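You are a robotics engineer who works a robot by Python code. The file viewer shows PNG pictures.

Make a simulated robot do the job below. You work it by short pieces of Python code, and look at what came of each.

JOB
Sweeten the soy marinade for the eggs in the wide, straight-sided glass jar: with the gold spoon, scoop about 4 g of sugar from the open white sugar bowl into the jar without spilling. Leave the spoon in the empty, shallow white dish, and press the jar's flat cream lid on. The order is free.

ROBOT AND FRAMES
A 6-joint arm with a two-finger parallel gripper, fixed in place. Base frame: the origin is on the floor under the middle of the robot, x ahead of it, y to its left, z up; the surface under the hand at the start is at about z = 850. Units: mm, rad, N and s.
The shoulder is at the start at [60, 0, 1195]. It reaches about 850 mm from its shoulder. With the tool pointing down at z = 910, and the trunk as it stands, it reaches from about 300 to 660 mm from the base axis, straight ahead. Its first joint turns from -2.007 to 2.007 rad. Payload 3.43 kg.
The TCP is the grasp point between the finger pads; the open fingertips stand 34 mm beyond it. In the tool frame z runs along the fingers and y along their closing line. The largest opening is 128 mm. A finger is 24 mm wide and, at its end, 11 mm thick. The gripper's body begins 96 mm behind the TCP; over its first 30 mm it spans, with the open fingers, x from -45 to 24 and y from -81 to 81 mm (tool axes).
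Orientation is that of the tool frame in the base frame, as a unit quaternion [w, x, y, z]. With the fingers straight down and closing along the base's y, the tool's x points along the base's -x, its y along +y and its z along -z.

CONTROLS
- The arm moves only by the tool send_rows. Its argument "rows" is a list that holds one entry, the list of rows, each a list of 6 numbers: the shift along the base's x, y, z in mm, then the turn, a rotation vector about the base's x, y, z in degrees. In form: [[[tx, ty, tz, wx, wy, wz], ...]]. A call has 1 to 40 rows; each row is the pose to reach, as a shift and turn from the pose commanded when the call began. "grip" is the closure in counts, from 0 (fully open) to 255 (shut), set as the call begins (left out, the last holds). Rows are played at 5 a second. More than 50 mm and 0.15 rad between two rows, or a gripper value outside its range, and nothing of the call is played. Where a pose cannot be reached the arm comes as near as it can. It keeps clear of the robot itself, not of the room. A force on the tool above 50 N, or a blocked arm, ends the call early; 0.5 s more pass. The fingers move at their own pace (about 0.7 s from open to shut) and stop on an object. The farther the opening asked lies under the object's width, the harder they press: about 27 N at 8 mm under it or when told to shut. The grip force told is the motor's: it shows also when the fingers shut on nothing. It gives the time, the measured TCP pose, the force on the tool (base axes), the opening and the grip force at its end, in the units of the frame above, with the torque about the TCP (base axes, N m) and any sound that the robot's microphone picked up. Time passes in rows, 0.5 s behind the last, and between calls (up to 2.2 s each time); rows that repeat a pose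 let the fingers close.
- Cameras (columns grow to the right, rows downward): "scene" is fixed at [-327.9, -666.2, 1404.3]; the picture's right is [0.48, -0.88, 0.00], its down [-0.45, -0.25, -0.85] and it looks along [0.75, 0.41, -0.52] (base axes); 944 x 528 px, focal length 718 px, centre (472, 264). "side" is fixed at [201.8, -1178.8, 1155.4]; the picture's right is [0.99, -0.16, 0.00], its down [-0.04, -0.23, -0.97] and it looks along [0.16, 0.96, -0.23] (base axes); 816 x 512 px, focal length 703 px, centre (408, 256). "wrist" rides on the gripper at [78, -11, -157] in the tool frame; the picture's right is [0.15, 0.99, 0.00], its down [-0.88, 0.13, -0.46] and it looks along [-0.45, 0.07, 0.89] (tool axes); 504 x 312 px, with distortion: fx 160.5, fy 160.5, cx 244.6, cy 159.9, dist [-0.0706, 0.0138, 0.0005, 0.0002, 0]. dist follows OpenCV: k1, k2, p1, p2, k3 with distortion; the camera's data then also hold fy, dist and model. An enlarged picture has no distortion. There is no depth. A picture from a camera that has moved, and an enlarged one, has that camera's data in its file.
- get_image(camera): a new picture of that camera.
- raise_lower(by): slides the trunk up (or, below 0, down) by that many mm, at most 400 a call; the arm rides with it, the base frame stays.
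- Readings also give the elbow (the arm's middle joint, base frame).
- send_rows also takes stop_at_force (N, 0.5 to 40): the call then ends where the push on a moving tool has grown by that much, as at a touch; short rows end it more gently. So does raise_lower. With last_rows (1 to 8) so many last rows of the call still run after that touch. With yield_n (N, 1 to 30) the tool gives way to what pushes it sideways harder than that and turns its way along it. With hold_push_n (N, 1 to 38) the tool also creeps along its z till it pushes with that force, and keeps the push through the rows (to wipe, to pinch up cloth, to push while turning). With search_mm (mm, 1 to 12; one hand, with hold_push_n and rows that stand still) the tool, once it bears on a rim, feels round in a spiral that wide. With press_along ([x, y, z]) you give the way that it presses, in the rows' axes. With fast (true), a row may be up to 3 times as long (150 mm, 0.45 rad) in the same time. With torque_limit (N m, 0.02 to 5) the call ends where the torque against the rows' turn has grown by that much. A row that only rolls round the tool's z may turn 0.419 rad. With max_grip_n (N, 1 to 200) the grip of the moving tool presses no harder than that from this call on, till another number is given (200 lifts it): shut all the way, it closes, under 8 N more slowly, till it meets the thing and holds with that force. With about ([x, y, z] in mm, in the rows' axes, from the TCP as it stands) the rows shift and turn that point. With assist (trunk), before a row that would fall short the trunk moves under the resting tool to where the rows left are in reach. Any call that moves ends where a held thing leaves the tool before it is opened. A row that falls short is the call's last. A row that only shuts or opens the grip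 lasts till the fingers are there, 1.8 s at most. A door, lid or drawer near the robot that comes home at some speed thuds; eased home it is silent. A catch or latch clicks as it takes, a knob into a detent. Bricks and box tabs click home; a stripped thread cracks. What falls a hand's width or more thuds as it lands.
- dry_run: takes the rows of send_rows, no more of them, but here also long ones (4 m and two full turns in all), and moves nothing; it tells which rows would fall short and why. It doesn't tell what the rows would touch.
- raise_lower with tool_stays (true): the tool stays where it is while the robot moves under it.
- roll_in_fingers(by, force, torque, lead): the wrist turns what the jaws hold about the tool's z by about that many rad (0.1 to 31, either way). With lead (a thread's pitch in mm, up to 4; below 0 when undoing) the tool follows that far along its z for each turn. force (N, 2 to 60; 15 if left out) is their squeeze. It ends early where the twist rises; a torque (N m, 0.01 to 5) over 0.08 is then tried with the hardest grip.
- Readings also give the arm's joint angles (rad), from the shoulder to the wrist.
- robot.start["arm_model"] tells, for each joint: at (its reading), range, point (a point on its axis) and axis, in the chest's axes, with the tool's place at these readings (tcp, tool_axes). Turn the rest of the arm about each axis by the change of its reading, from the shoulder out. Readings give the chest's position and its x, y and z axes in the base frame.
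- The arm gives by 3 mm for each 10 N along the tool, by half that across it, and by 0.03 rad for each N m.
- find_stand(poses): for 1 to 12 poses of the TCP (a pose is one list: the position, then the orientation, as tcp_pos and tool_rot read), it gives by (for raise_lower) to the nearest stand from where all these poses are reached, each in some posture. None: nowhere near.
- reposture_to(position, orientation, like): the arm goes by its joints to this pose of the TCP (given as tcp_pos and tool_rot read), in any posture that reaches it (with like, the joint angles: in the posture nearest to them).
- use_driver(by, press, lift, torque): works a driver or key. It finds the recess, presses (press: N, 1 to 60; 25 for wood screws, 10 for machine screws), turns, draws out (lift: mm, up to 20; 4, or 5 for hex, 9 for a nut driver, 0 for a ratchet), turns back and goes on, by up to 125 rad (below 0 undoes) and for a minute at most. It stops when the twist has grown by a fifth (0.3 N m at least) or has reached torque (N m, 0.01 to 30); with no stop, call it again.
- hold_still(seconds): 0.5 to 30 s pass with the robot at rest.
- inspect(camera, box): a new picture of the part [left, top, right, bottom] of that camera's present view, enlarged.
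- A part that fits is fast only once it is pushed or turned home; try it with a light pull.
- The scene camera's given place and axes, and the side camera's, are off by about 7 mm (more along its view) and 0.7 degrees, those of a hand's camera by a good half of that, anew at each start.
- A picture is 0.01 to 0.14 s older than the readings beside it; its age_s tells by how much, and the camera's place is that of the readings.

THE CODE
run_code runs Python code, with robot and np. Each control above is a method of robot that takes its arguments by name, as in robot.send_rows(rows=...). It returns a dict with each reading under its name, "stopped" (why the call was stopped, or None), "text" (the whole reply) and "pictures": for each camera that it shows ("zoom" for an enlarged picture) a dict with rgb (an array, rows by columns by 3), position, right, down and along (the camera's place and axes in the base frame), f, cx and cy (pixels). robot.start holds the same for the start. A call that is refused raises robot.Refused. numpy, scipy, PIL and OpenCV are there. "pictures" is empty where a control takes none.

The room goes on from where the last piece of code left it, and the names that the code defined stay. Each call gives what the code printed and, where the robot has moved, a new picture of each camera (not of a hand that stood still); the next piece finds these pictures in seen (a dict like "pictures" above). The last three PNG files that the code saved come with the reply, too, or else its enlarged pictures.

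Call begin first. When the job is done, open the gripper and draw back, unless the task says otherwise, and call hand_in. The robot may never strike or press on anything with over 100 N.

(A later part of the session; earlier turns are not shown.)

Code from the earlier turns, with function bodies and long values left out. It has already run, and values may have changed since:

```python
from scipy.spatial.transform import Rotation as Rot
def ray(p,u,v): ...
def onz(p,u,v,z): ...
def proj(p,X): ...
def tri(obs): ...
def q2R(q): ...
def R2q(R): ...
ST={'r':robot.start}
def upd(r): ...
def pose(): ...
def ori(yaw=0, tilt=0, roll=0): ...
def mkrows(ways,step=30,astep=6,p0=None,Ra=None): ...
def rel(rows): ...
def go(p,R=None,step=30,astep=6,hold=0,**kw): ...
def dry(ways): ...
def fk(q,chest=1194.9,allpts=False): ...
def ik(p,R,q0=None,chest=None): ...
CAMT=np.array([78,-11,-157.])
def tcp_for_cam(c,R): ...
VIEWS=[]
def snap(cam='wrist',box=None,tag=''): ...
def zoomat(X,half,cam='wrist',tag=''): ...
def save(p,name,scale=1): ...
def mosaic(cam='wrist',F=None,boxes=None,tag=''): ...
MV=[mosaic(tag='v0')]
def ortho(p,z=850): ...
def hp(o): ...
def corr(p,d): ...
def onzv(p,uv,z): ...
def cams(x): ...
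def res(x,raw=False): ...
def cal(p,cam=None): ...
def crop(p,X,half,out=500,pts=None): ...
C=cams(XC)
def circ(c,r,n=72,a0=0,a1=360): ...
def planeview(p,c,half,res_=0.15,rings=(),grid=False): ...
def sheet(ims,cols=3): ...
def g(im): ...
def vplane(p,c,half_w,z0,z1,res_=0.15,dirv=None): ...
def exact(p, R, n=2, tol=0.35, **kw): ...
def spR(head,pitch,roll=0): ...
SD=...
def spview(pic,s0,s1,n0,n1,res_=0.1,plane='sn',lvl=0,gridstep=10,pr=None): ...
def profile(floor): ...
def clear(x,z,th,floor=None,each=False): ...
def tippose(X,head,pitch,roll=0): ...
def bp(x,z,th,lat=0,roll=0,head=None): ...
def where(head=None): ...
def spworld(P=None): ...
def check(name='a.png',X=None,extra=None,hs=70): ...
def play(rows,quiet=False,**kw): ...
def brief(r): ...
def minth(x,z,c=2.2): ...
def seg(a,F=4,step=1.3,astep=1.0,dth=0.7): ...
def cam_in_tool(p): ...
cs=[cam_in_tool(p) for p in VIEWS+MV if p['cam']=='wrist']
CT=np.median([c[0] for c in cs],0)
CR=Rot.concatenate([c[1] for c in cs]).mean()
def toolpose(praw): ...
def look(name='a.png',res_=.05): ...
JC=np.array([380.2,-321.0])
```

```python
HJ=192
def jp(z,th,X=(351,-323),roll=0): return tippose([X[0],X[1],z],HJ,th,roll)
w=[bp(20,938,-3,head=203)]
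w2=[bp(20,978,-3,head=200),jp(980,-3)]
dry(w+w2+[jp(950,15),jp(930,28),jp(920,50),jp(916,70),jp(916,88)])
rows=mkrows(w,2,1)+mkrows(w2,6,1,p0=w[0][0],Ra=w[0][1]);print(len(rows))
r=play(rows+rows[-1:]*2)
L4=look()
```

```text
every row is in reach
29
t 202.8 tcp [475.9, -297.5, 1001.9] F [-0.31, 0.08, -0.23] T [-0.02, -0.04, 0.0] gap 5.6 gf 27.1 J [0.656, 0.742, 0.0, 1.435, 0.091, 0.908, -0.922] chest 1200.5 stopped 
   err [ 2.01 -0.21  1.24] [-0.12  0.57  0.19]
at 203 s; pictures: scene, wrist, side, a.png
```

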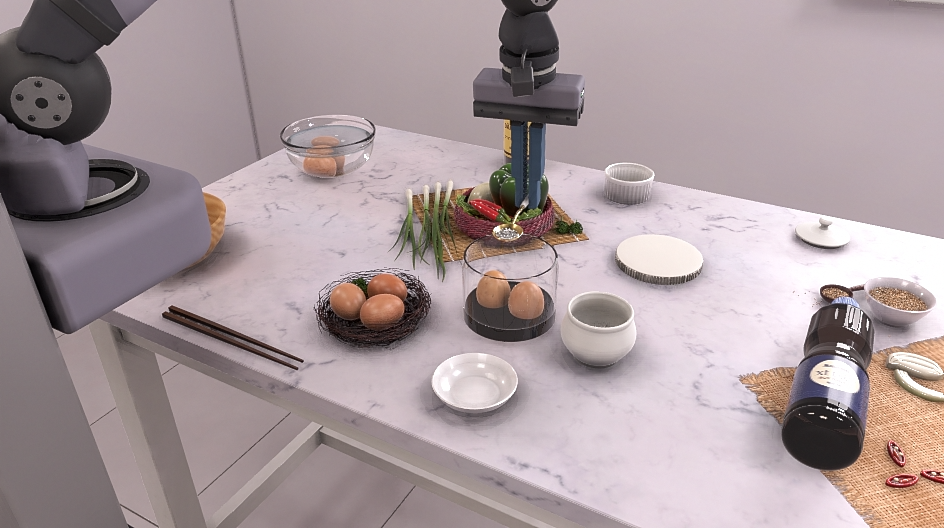

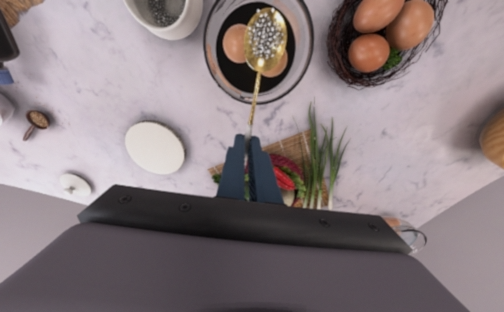

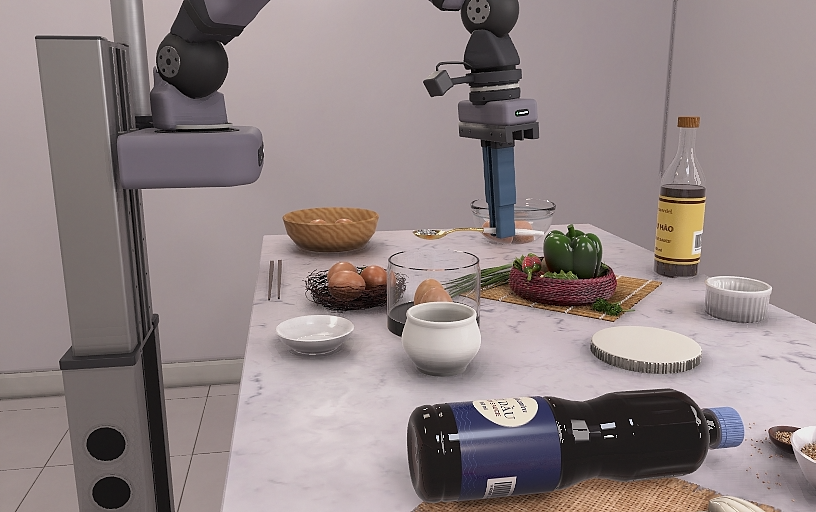

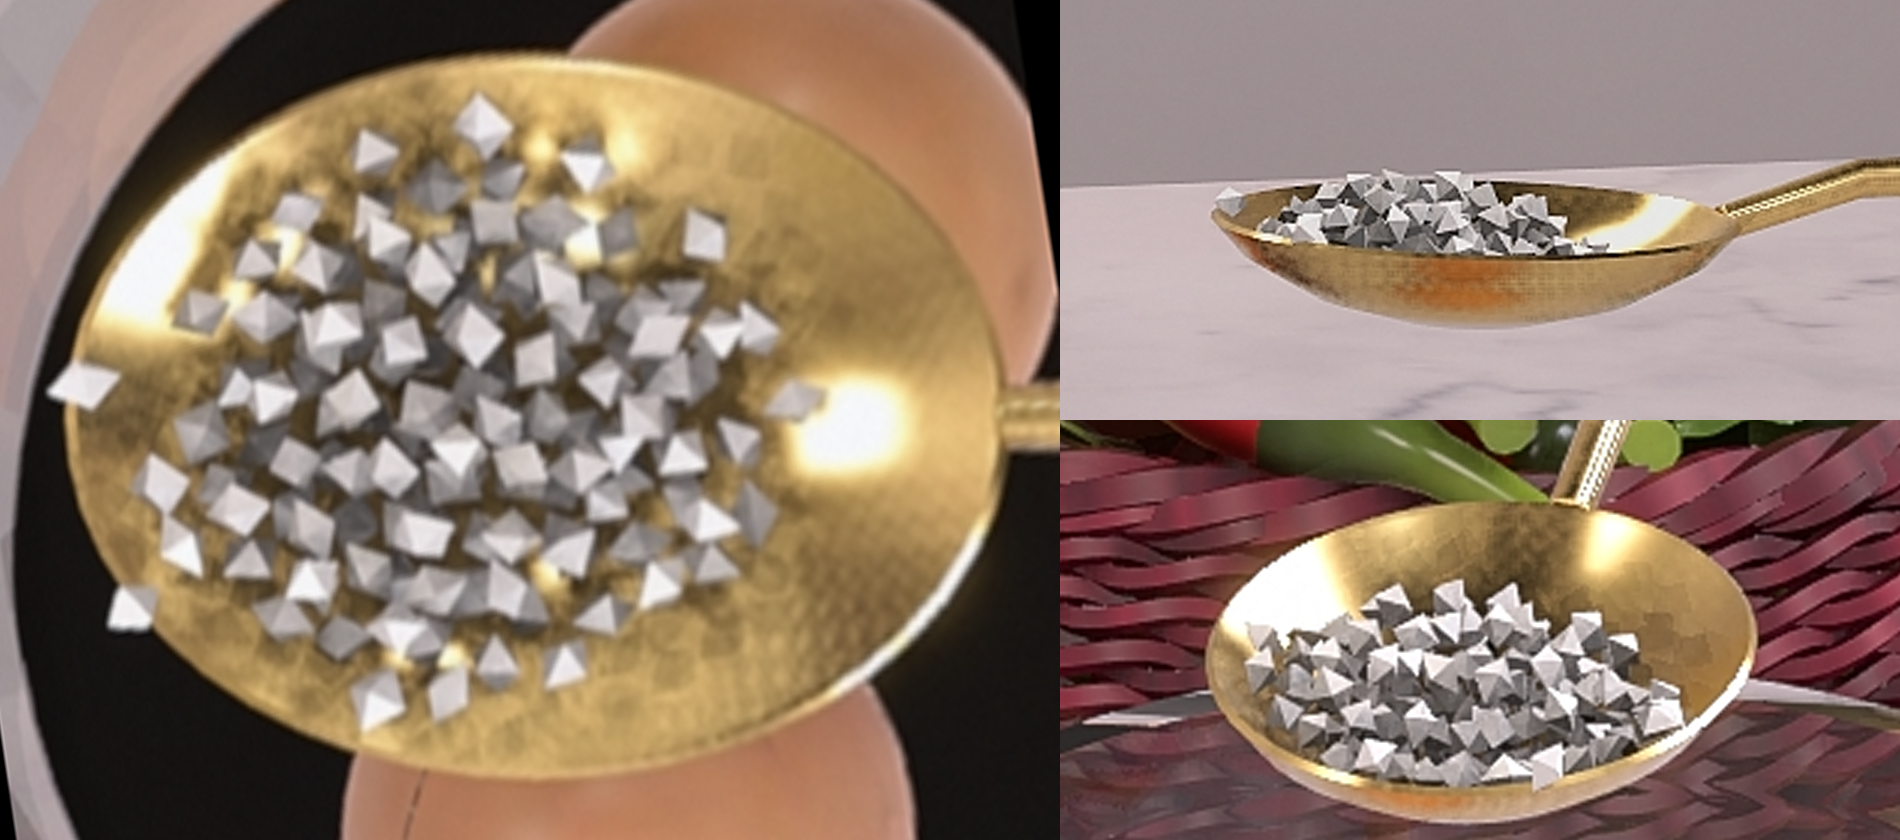

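```python
def top(res_=.075):
    raw=snap('wrist',[223,0,307,76]);pr=toolpose(raw)
    return spview(cal(raw),75,131,-21,21,res_,'sl',-27.5,0,pr=pr)
T=[]
w=[jp(955,6),jp(938,15),jp(930,20)]
r=play(mkrows(w,4,2)+w[-1:]*2);T.append(top())
for z,th in [(924,30),(920,38),(917,46)]:
    w=[jp(z,th)];r=play(mkrows(w,4,1.5)+w[-1:]*3);T.append(top())
save(sheet(T,2),'a.png')
```

```text
t 205.9 tcp [456.1, -300.9, 997.2] F [0.17, 0.21, -0.61] T [0.02, -0.01, 0.04] gap 5.6 gf 27.0 J [0.853, 0.618, 0.0, 1.791, 0.77, 0.623, -1.676] chest 1200.5 stopped 
   err [-0.13  0.14 -0.87] [-0.59  1.   -0.03]
t 208.6 tcp [445.0, -302.5, 1008.4] F [-0.13, 0.55, -0.6] T [-0.01, 0.02, 0.01] gap 5.6 gf 27.3 J [0.965, 0.595, 0.0, 1.894, 1.11, 0.691, -2.079] chest 1200.5 stopped 
   err [ 1.93  1.34 -1.31] [-0.28  0.57 -0.02]
t 210.5 tcp [431.7, -306.0, 1018.8] F [0.0, -0.2, -0.36] T [0.0, -0.03, 0.0] gap 5.6 gf 27.3 J [1.054, 0.6, 0.0, 1.951, 1.283, 0.798, -2.307] chest 1200.5 stopped 
   err [1.19 0.51 0.84] [-0.12  0.82 -0.12]
t 212.4 tcp [418.1, -309.5, 1023.5] F [0.26, -0.2, -0.11] T [0.04, -0.01, -0.02] gap 5.6 gf 27.2 J [1.145, 0.634, 0.0, 1.988, 1.398, 0.929, -2.492] chest 1200.5 stopped 
   err [ 1.7   0.01 -1.81] [-0.18  0.92 -0.4 ]
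at 212 s; pictures: scene, wrist, side, a.png
```

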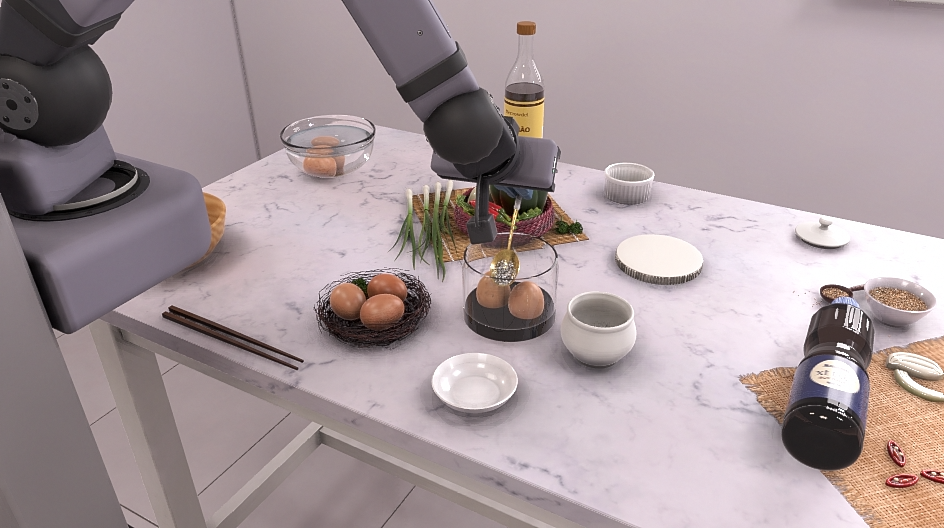

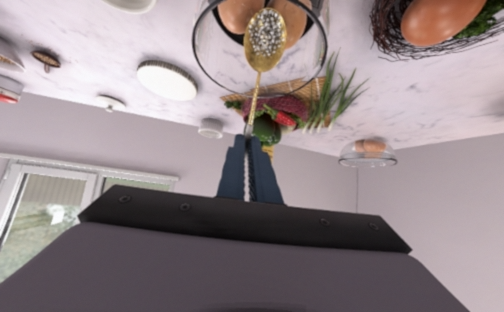

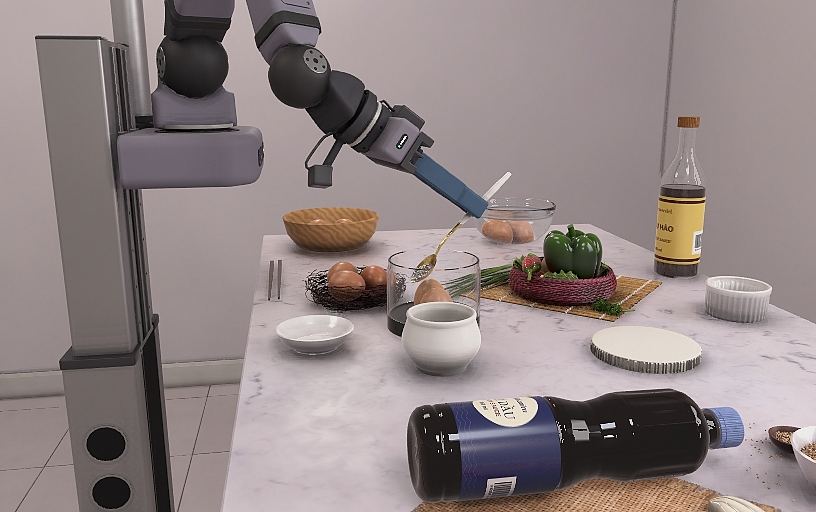

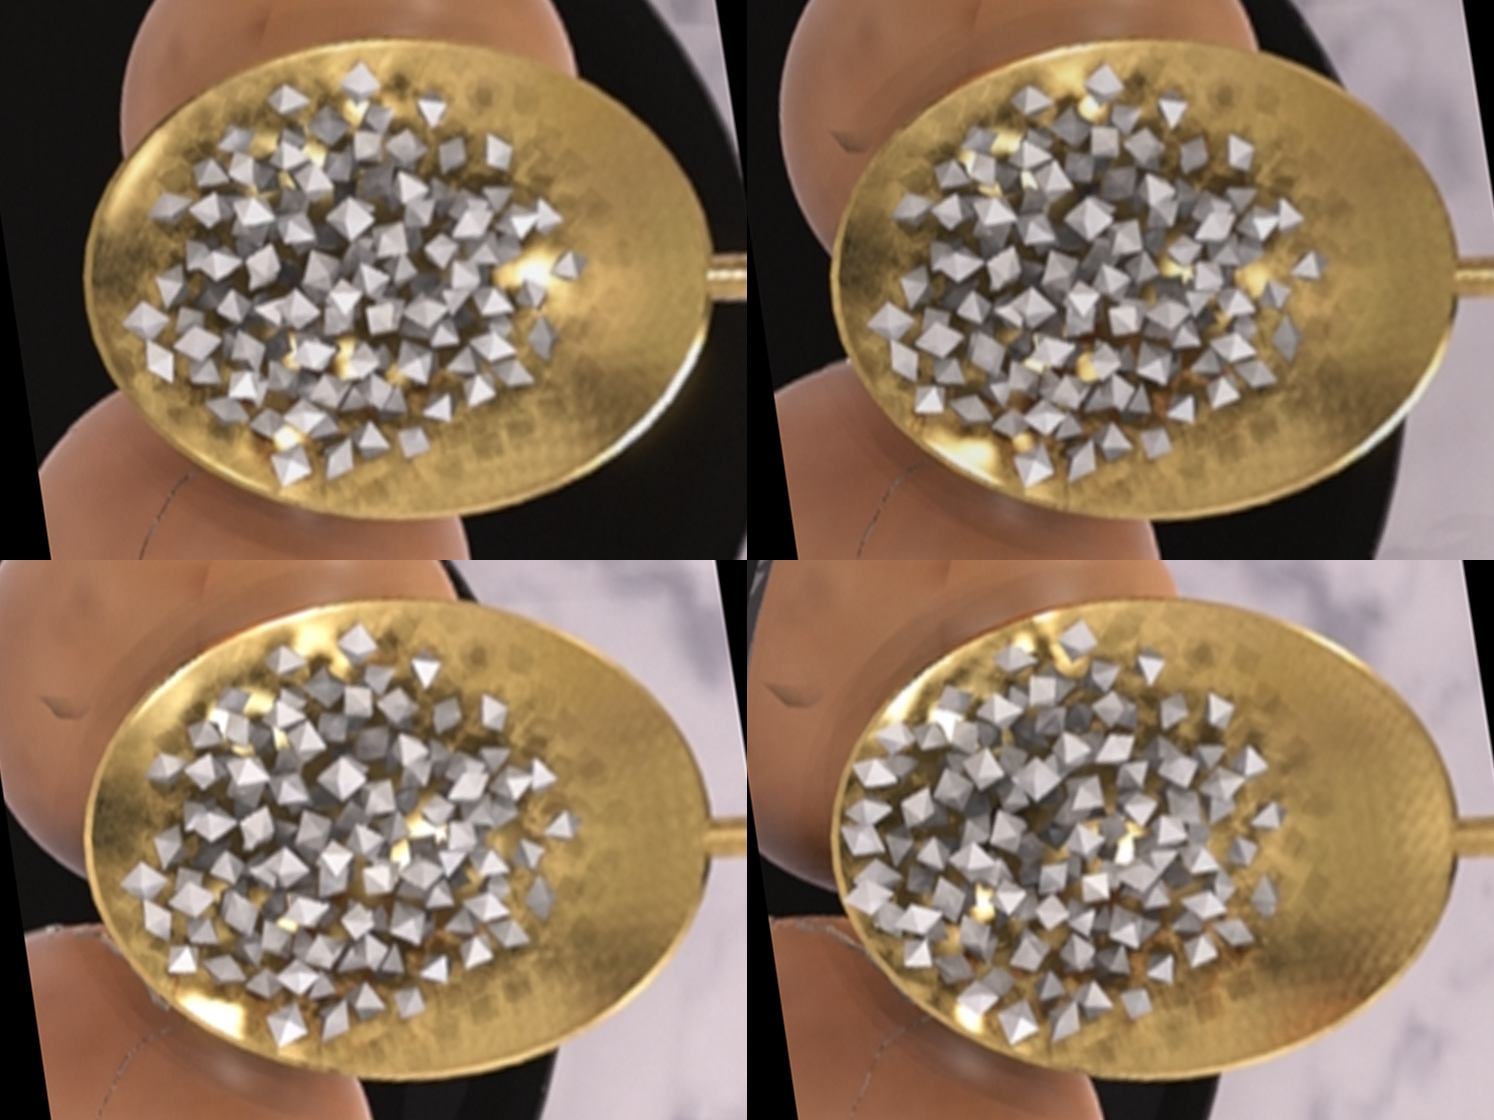

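```python
T46=top(.04);T=[]
for z,th in [(915,54),(913,62),(912,72),(912,86)]:
    w=[jp(z,th)];r=play(mkrows(w,4,1.5)+w[-1:]*4);T.append(top())
save(sheet(T,2),'a.png');save(T46,'b.png')
save(zoomat([*JC,890],70,'side'),'c.png')
```

```text
t 214.5 tcp [402.9, -312.2, 1031.2] F [0.0, 0.14, -0.54] T [0.0, 0.0, 0.0] gap 5.6 gf 26.9 J [1.234, 0.689, 0.0, 2.004, 1.461, 1.08, -2.632] chest 1200.5 stopped 
   err [ 1.88  0.58 -0.35] [-0.05  0.79 -0.41]
t 216.6 tcp [385.0, -316.3, 1034.8] F [-0.02, -0.12, -0.26] T [0.0, 0.0, 0.03] gap 5.6 gf 27.1 J [1.318, 0.768, 0.0, 1.99, 1.478, 1.234, -2.735] chest 1200.5 stopped 
   err [ 0.33 -0.05 -0.72] [-0.21  0.79  0.03]
t 218.9 tcp [364.8, -320.9, 1039.2] F [-0.09, 0.01, -0.31] T [-0.02, 0.02, -0.01] gap 5.6 gf 27.0 J [1.401, 0.887, 0.0, 1.946, 1.48, 1.419, -2.831] chest 1200.5 stopped 
   err [ 1.45 -0.12  0.58] [-0.28  0.84  0.07]
t 222.3 tcp [334.0, -326.2, 1036.6] F [-0.01, 0.05, -0.51] T [-0.01, 0.02, 0.0] gap 5.6 gf 26.4 J [1.494, 1.084, 0.0, 1.836, 1.459, 1.669, -2.923] chest 1200.5 stopped 
   err [ 0.98  1.03 -1.29] [-0.37  0.89 -0.07]
at 224 s; pictures: scene, wrist, side, a.png, b.png, c.png
```

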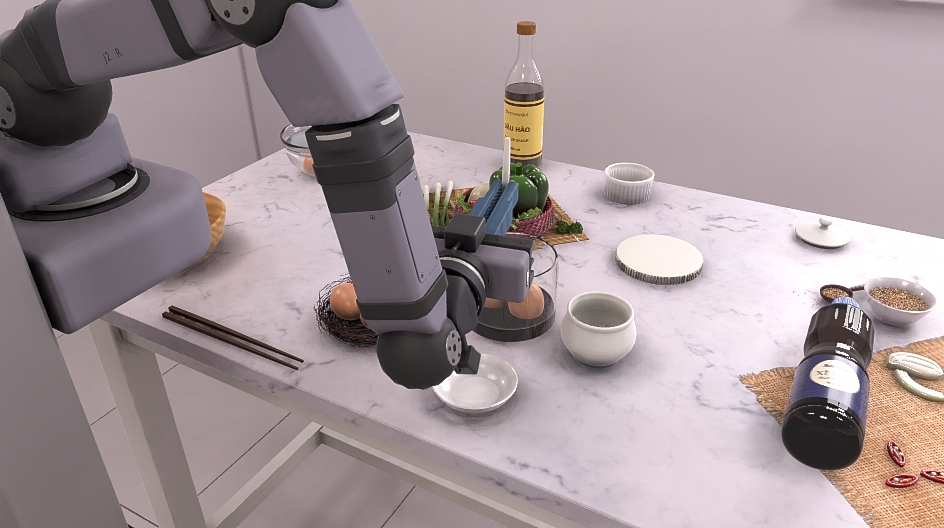

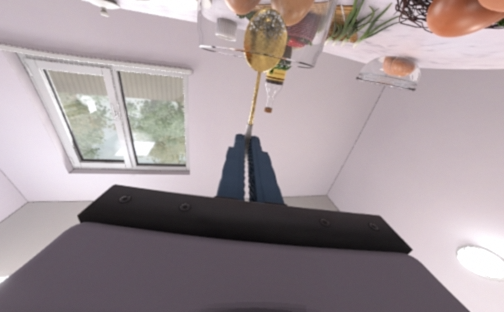

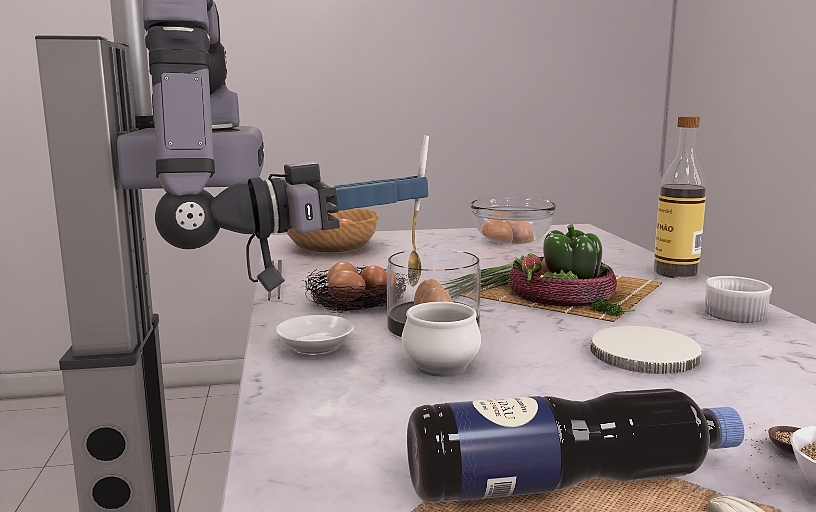

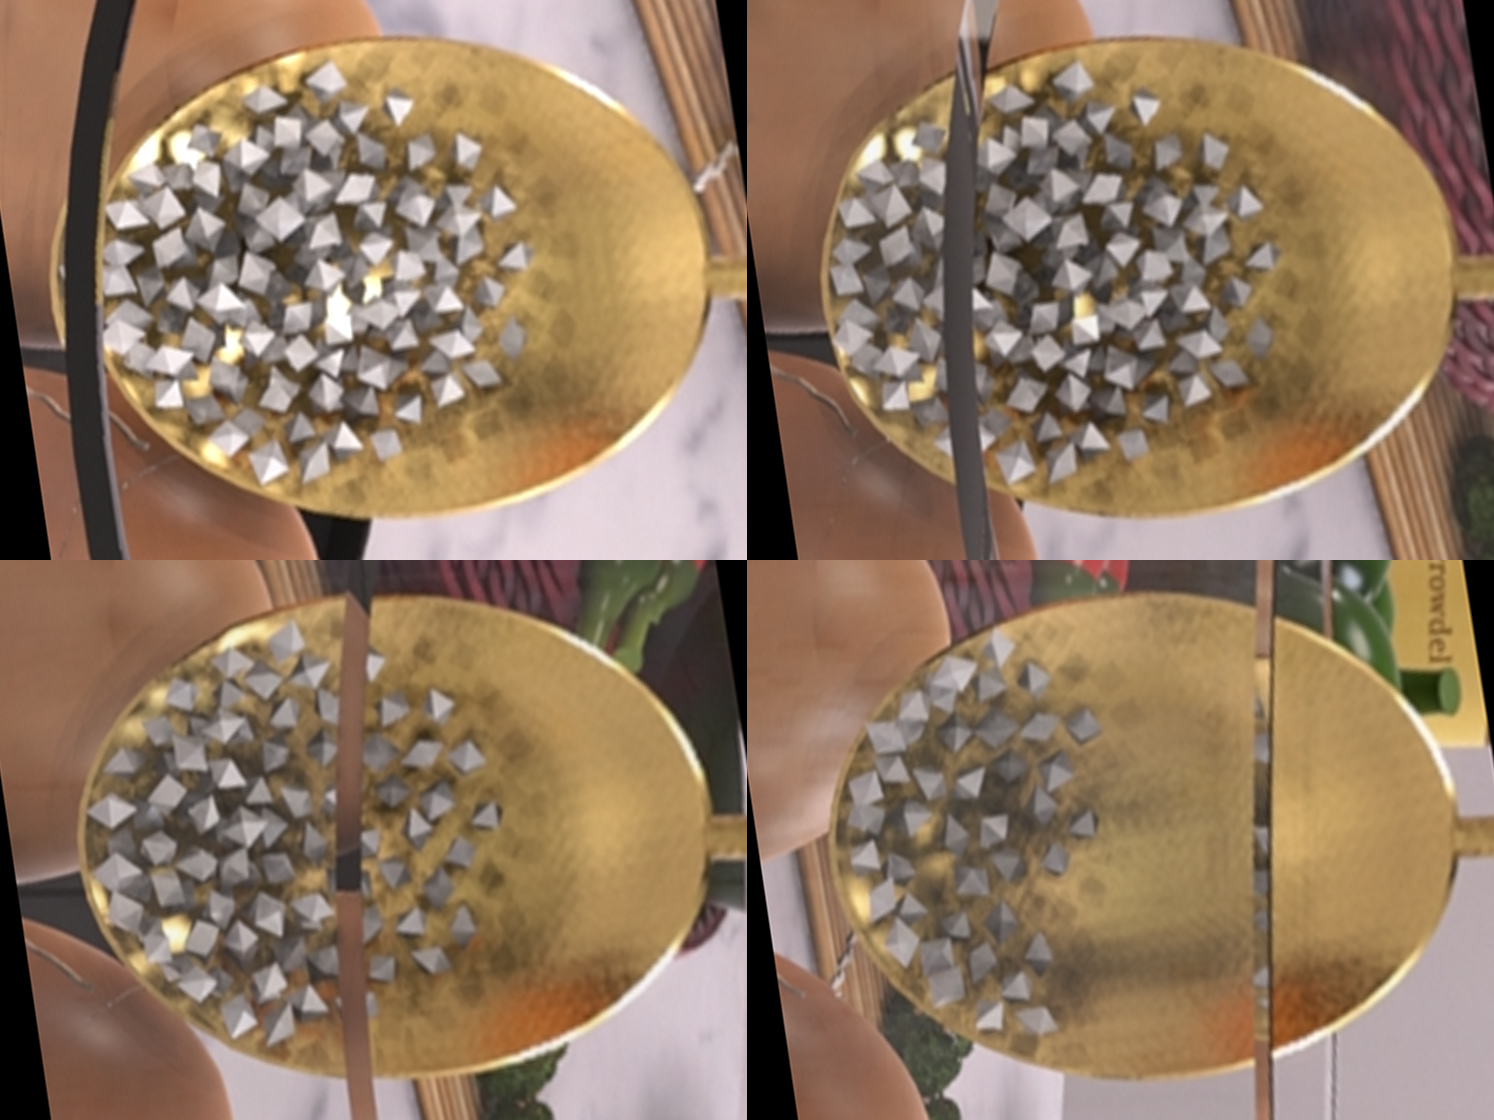

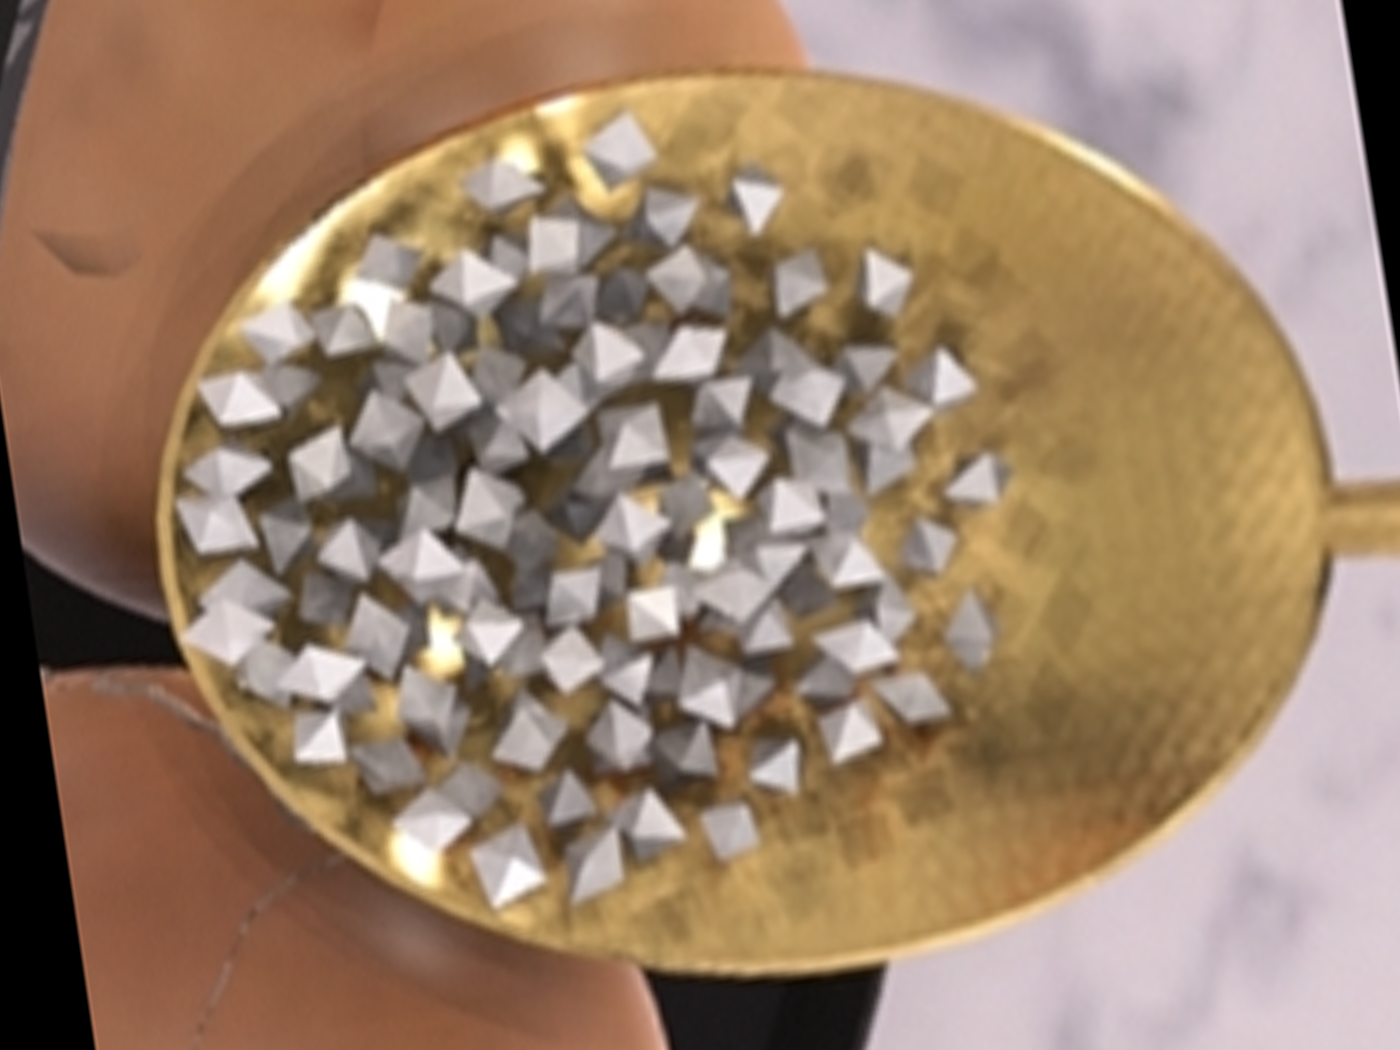

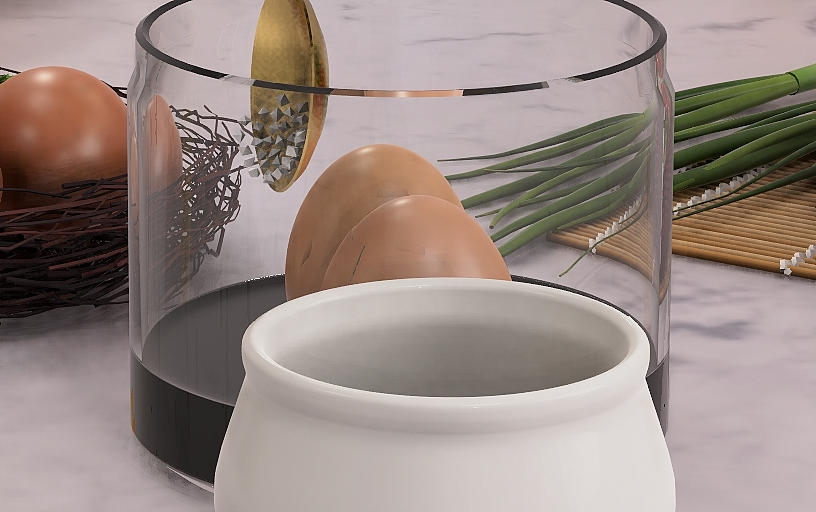

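```python
T=[top()]
r=upd(robot.hold_still(seconds=3));T.append(top())
save(sheet(T,2),'a.png')
save(zoomat([355,-323,915],68,'side'),'c.png',1.5)
```

```text
at 227 s; pictures: scene, wrist, side, a.png, c.png
```

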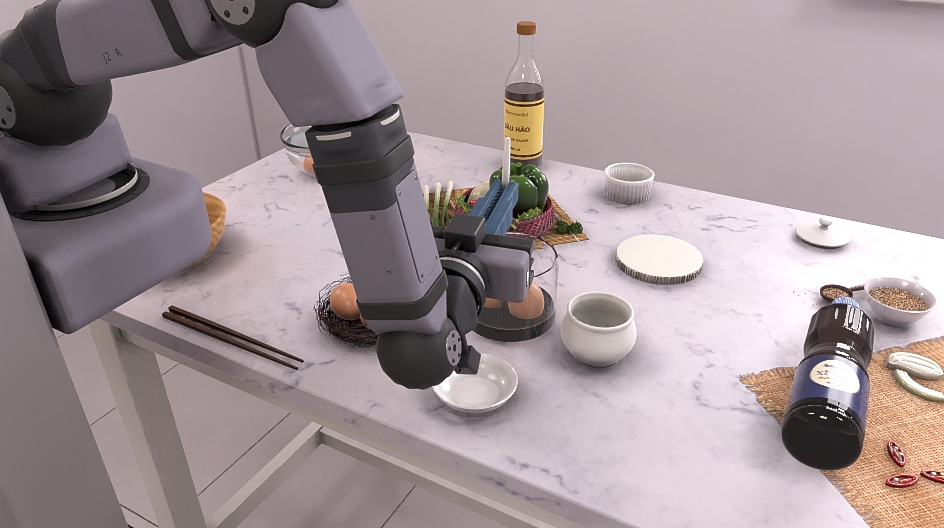

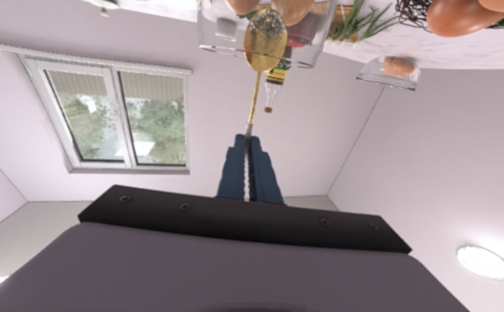

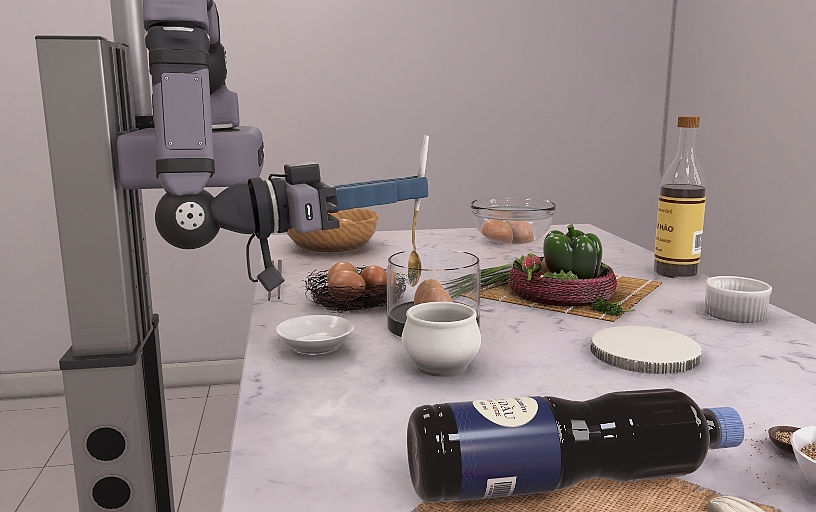

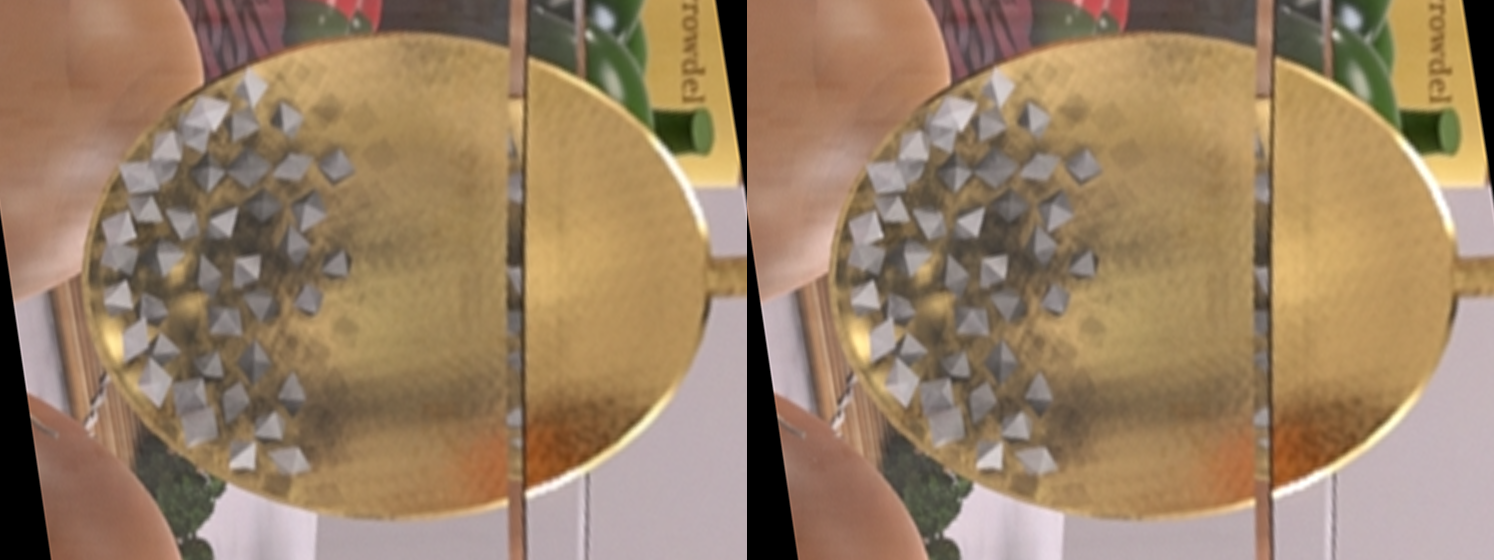

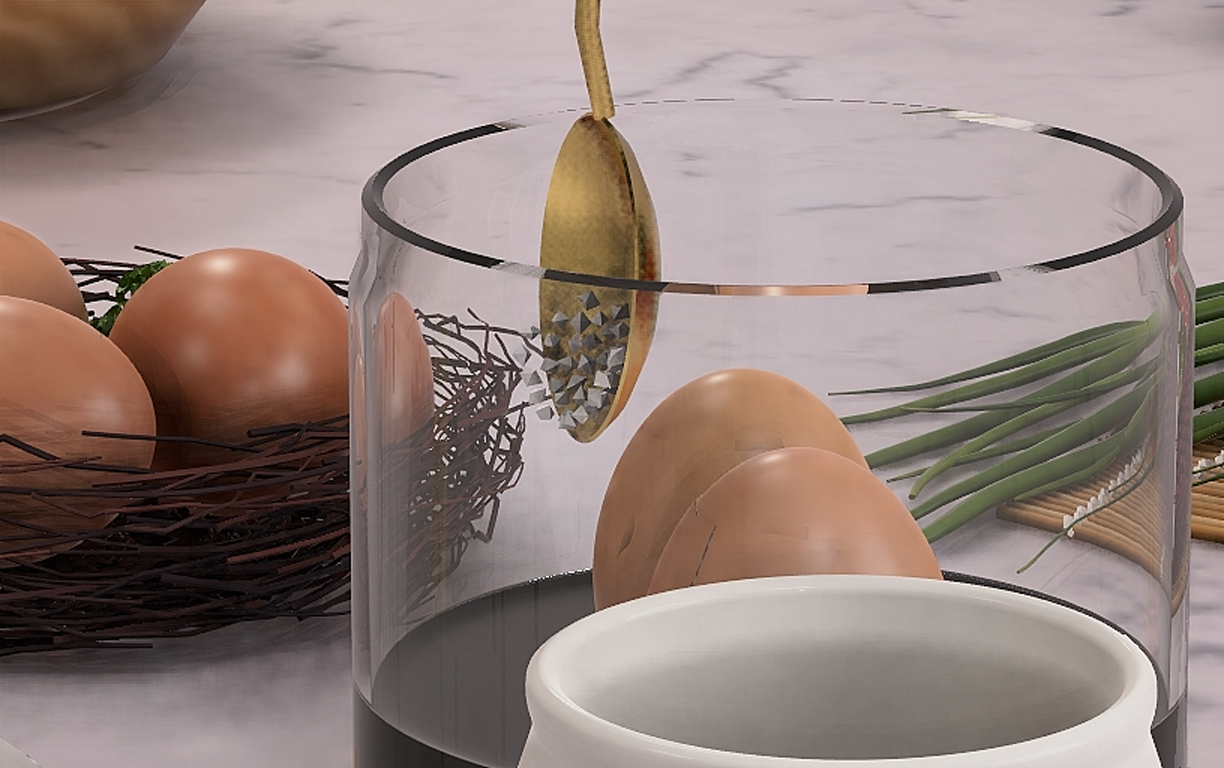

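```python
for head in (190,195,200):
    for th,z in [(95,920),(100,925),(105,932)]:
        P,R=tippose([352,-323,z],head,th);q,e=ik(P,R);print(head,th,P,q,round(e,1),'cam',P+R.apply(CAMT),'wrist',P-251*R.apply([0,0,1]))
HJ=194
w=[jp(919,93),jp(925,99)];dry(w)
T=[]
for a in w:
    r=play(mkrows([a],4,1.5)+[a]*4,stop_at_force=5);T.append(top())
save(sheet(T,2),'a.png')
save(zoomat([260,-350,915],150,'side'),'c.png',1.5)
```

```text
190 95 [ 314.72 -329.98 1041.46] [ 1.53  1.2   0.    1.78  1.48  1.83 -2.98] 0.0 cam [ 185.19 -363.99  927.79] wrist [  74.87 -372.27  980.73]
190 100 [ 304.43 -331.79 1042.69] [ 1.54  1.27  0.    1.73  1.48  1.92 -2.99] 0.0 cam [ 185.16 -363.99  917.82] wrist [  70.71 -373.    960.97]
190 105 [ 294.51 -333.54 1045.02] [ 1.55  1.33  0.    1.67  1.48  2.01 -2.99] 0.0 cam [ 186.42 -363.77  909.91] wrist [  68.7  -373.36  942.93]
195 95 [ 315.47 -333.2  1041.46] [ 1.52  1.23  0.    1.68  1.42  1.86 -2.9 ] 0.0 cam [ 189.39 -378.37  927.79] wrist [  80.22 -396.24  980.73]
195 100 [ 305.38 -335.91 1042.69] [ 1.53  1.29  0.    1.62  1.43  1.94 -2.9 ] 0.0 cam [ 189.37 -378.38  917.82] wrist [  76.14 -397.33  960.97]
195 105 [ 295.65 -338.51 1045.02] [ 1.54  1.33  0.    1.59  1.44  2.01 -2.9 ] 4.4 cam [ 190.6  -378.05  909.91] wrist [  74.16 -397.86  942.93]
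200 95 [ 316.49 -336.35 1041.46] [ 1.5   1.26  0.    1.57  1.38  1.89 -2.82] 0.0 cam [ 194.84 -392.33  927.79] wrist [  87.64 -419.65  980.73]
200 100 [ 306.68 -339.92 1042.69] [ 1.51  1.32  0.    1.51  1.39  1.97 -2.82] 0.0 cam [ 194.81 -392.34  917.82] wrist [  83.67 -421.09  960.97]
200 105 [ 297.22 -343.37 1045.02] [ 1.53  1.34  0.    1.51  1.41  2.01 -2.83] 10.6 cam [ 196.01 -391.91  909.91] wrist [  81.75 -421.79  942.93]
every row is in reach
t 228.5 tcp [320.2, -331.5, 1040.6] F [0.0, 0.14, -0.32] T [0.03, -0.02, 0.01] gap 5.6 gf 26.8 J [1.518, 1.183, 0.0, 1.731, 1.431, 1.806, -2.911] chest 1200.5 stopped 
   err [ 1.77  0.03 -1.11] [-0.07  0.63 -0.11]
t 230.3 tcp [307.2, -334.7, 1043.5] F [-0.04, -0.32, -0.04] T [-0.02, -0.01, 0.05] gap 5.6 gf 27.0 J [1.534, 1.255, 0.0, 1.669, 1.433, 1.906, -2.916] chest 1200.5 stopped 
   err [ 1.04 -0.11 -0.01] [-0.36  1.   -0.06]
at 231 s; pictures: scene, wrist, side, a.png, c.png
```

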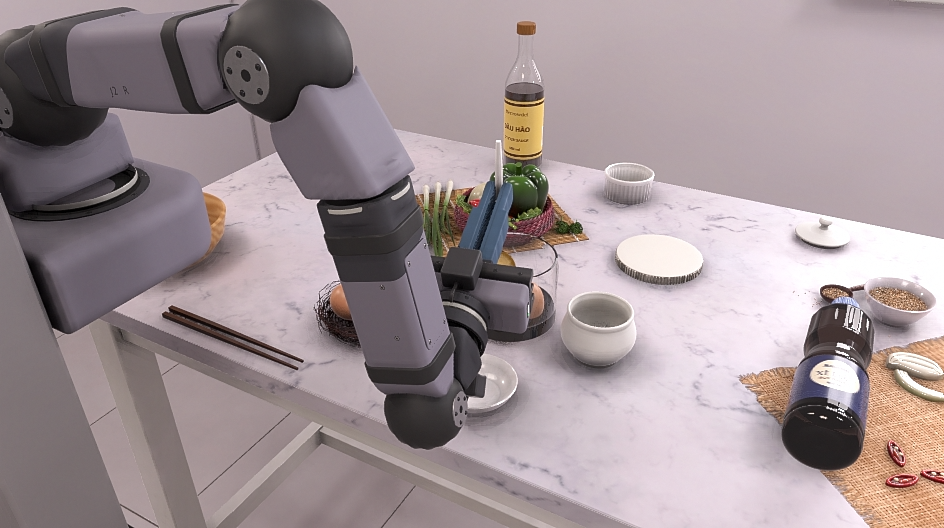

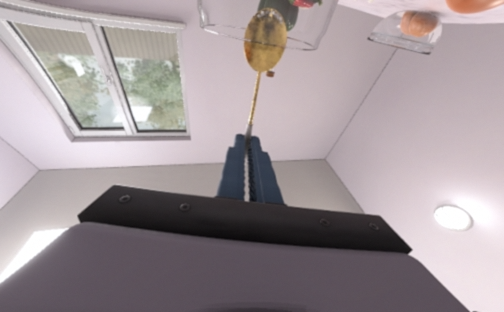

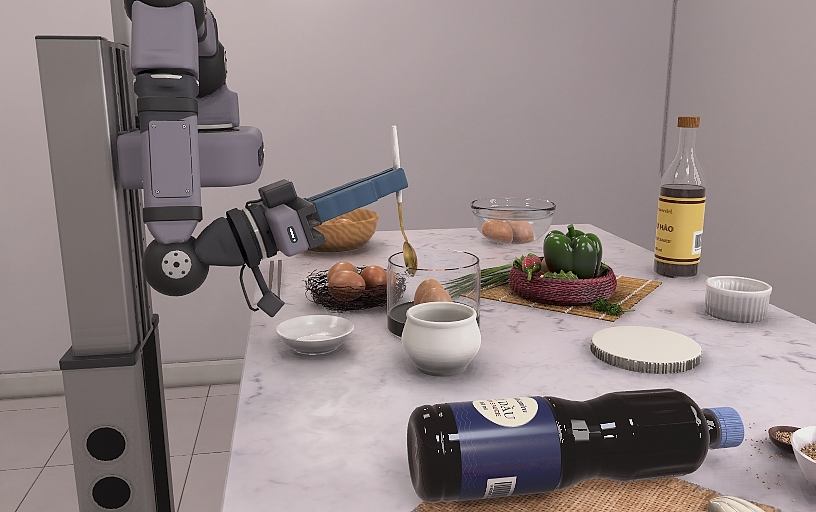

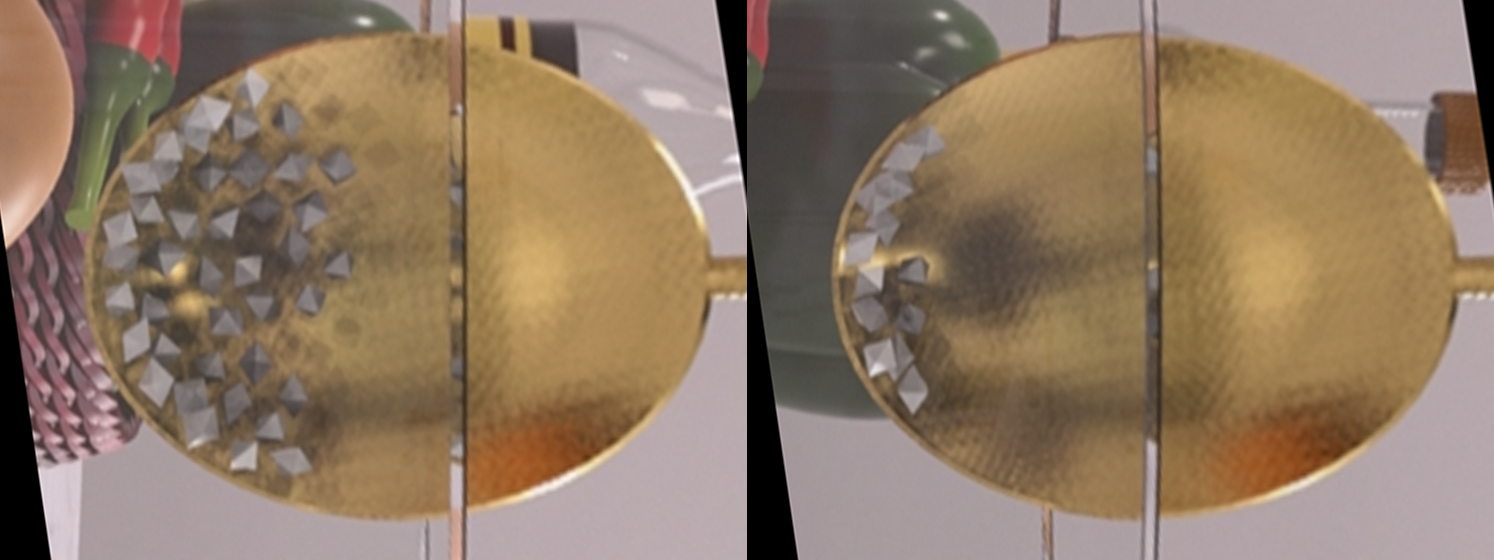

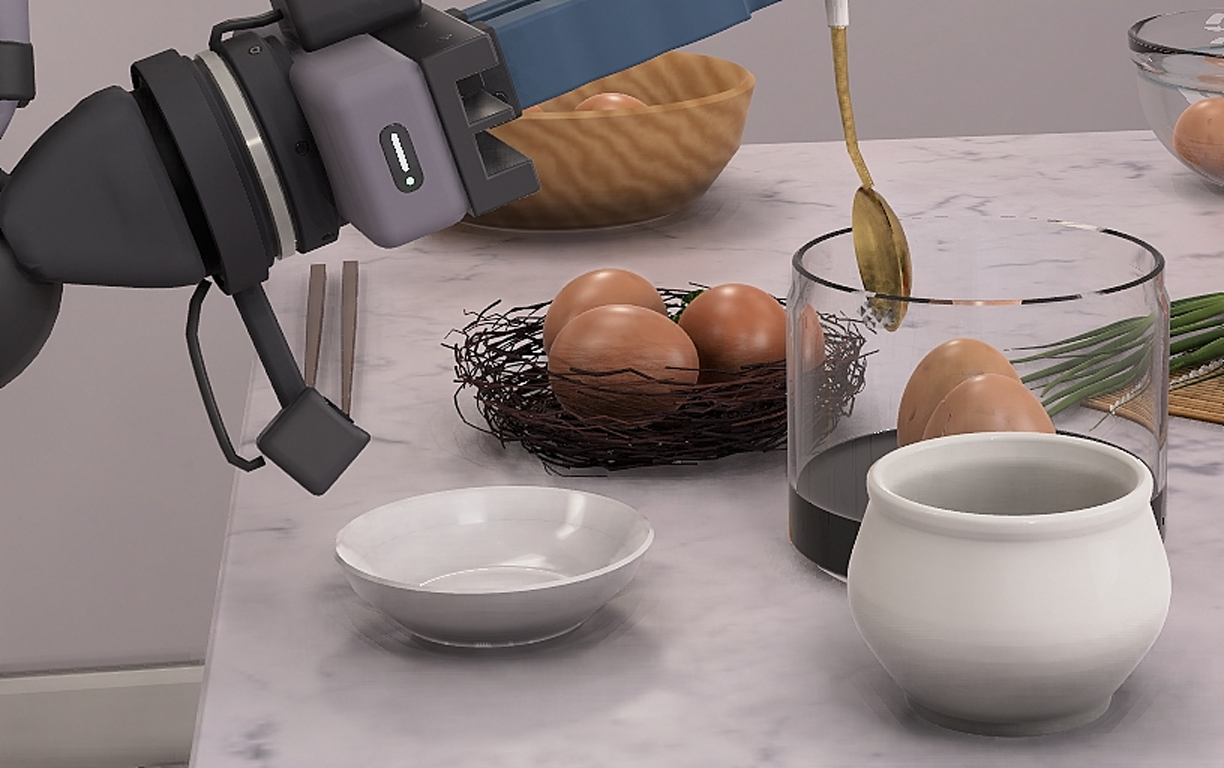

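```python
HJ=192
a=jp(924,103,X=(353,-323));dry([a])
r=play(mkrows([a],4,1.5)+[a]*3,stop_at_force=5);T=[top()]
hJ=np.array([np.cos(np.radians(HJ)),np.sin(np.radians(HJ)),0])
def shake(a,A=7,n=5,Az=0):
    rows=[]
    for i in range(n): rows+=[(a[0]+A*hJ+[0,0,Az],a[1]),(a[0]-A*hJ-[0,0,Az],a[1])]
    return play(rows+[a]*3)
shake(a);T.append(top())
save(sheet(T,2),'a.png')
```

```text
every row is in reach
t 232.1 tcp [302.2, -333.1, 1038.5] F [0.07, 0.38, -0.73] T [0.01, 0.02, -0.01] gap 5.6 gf 26.4 J [1.539, 1.318, 0.0, 1.651, 1.464, 1.967, -2.96] chest 1200.5 stopped 
   err [ 2.39  1.62 -0.5 ] [-0.26  0.66  0.04]
t 234.9 tcp [301.8, -334.0, 1037.3] F [-0.38, -0.16, -0.87] T [-0.03, 0.03, 0.0] gap 5.6 gf 26.8 J [1.538, 1.319, 0.0, 1.648, 1.466, 1.967, -2.958] chest 1199.8 stopped 
   err [ 1.99  0.72 -1.7 ] [-0.26  0.66  0.04]
at 235 s; pictures: scene, wrist, side, a.png
```

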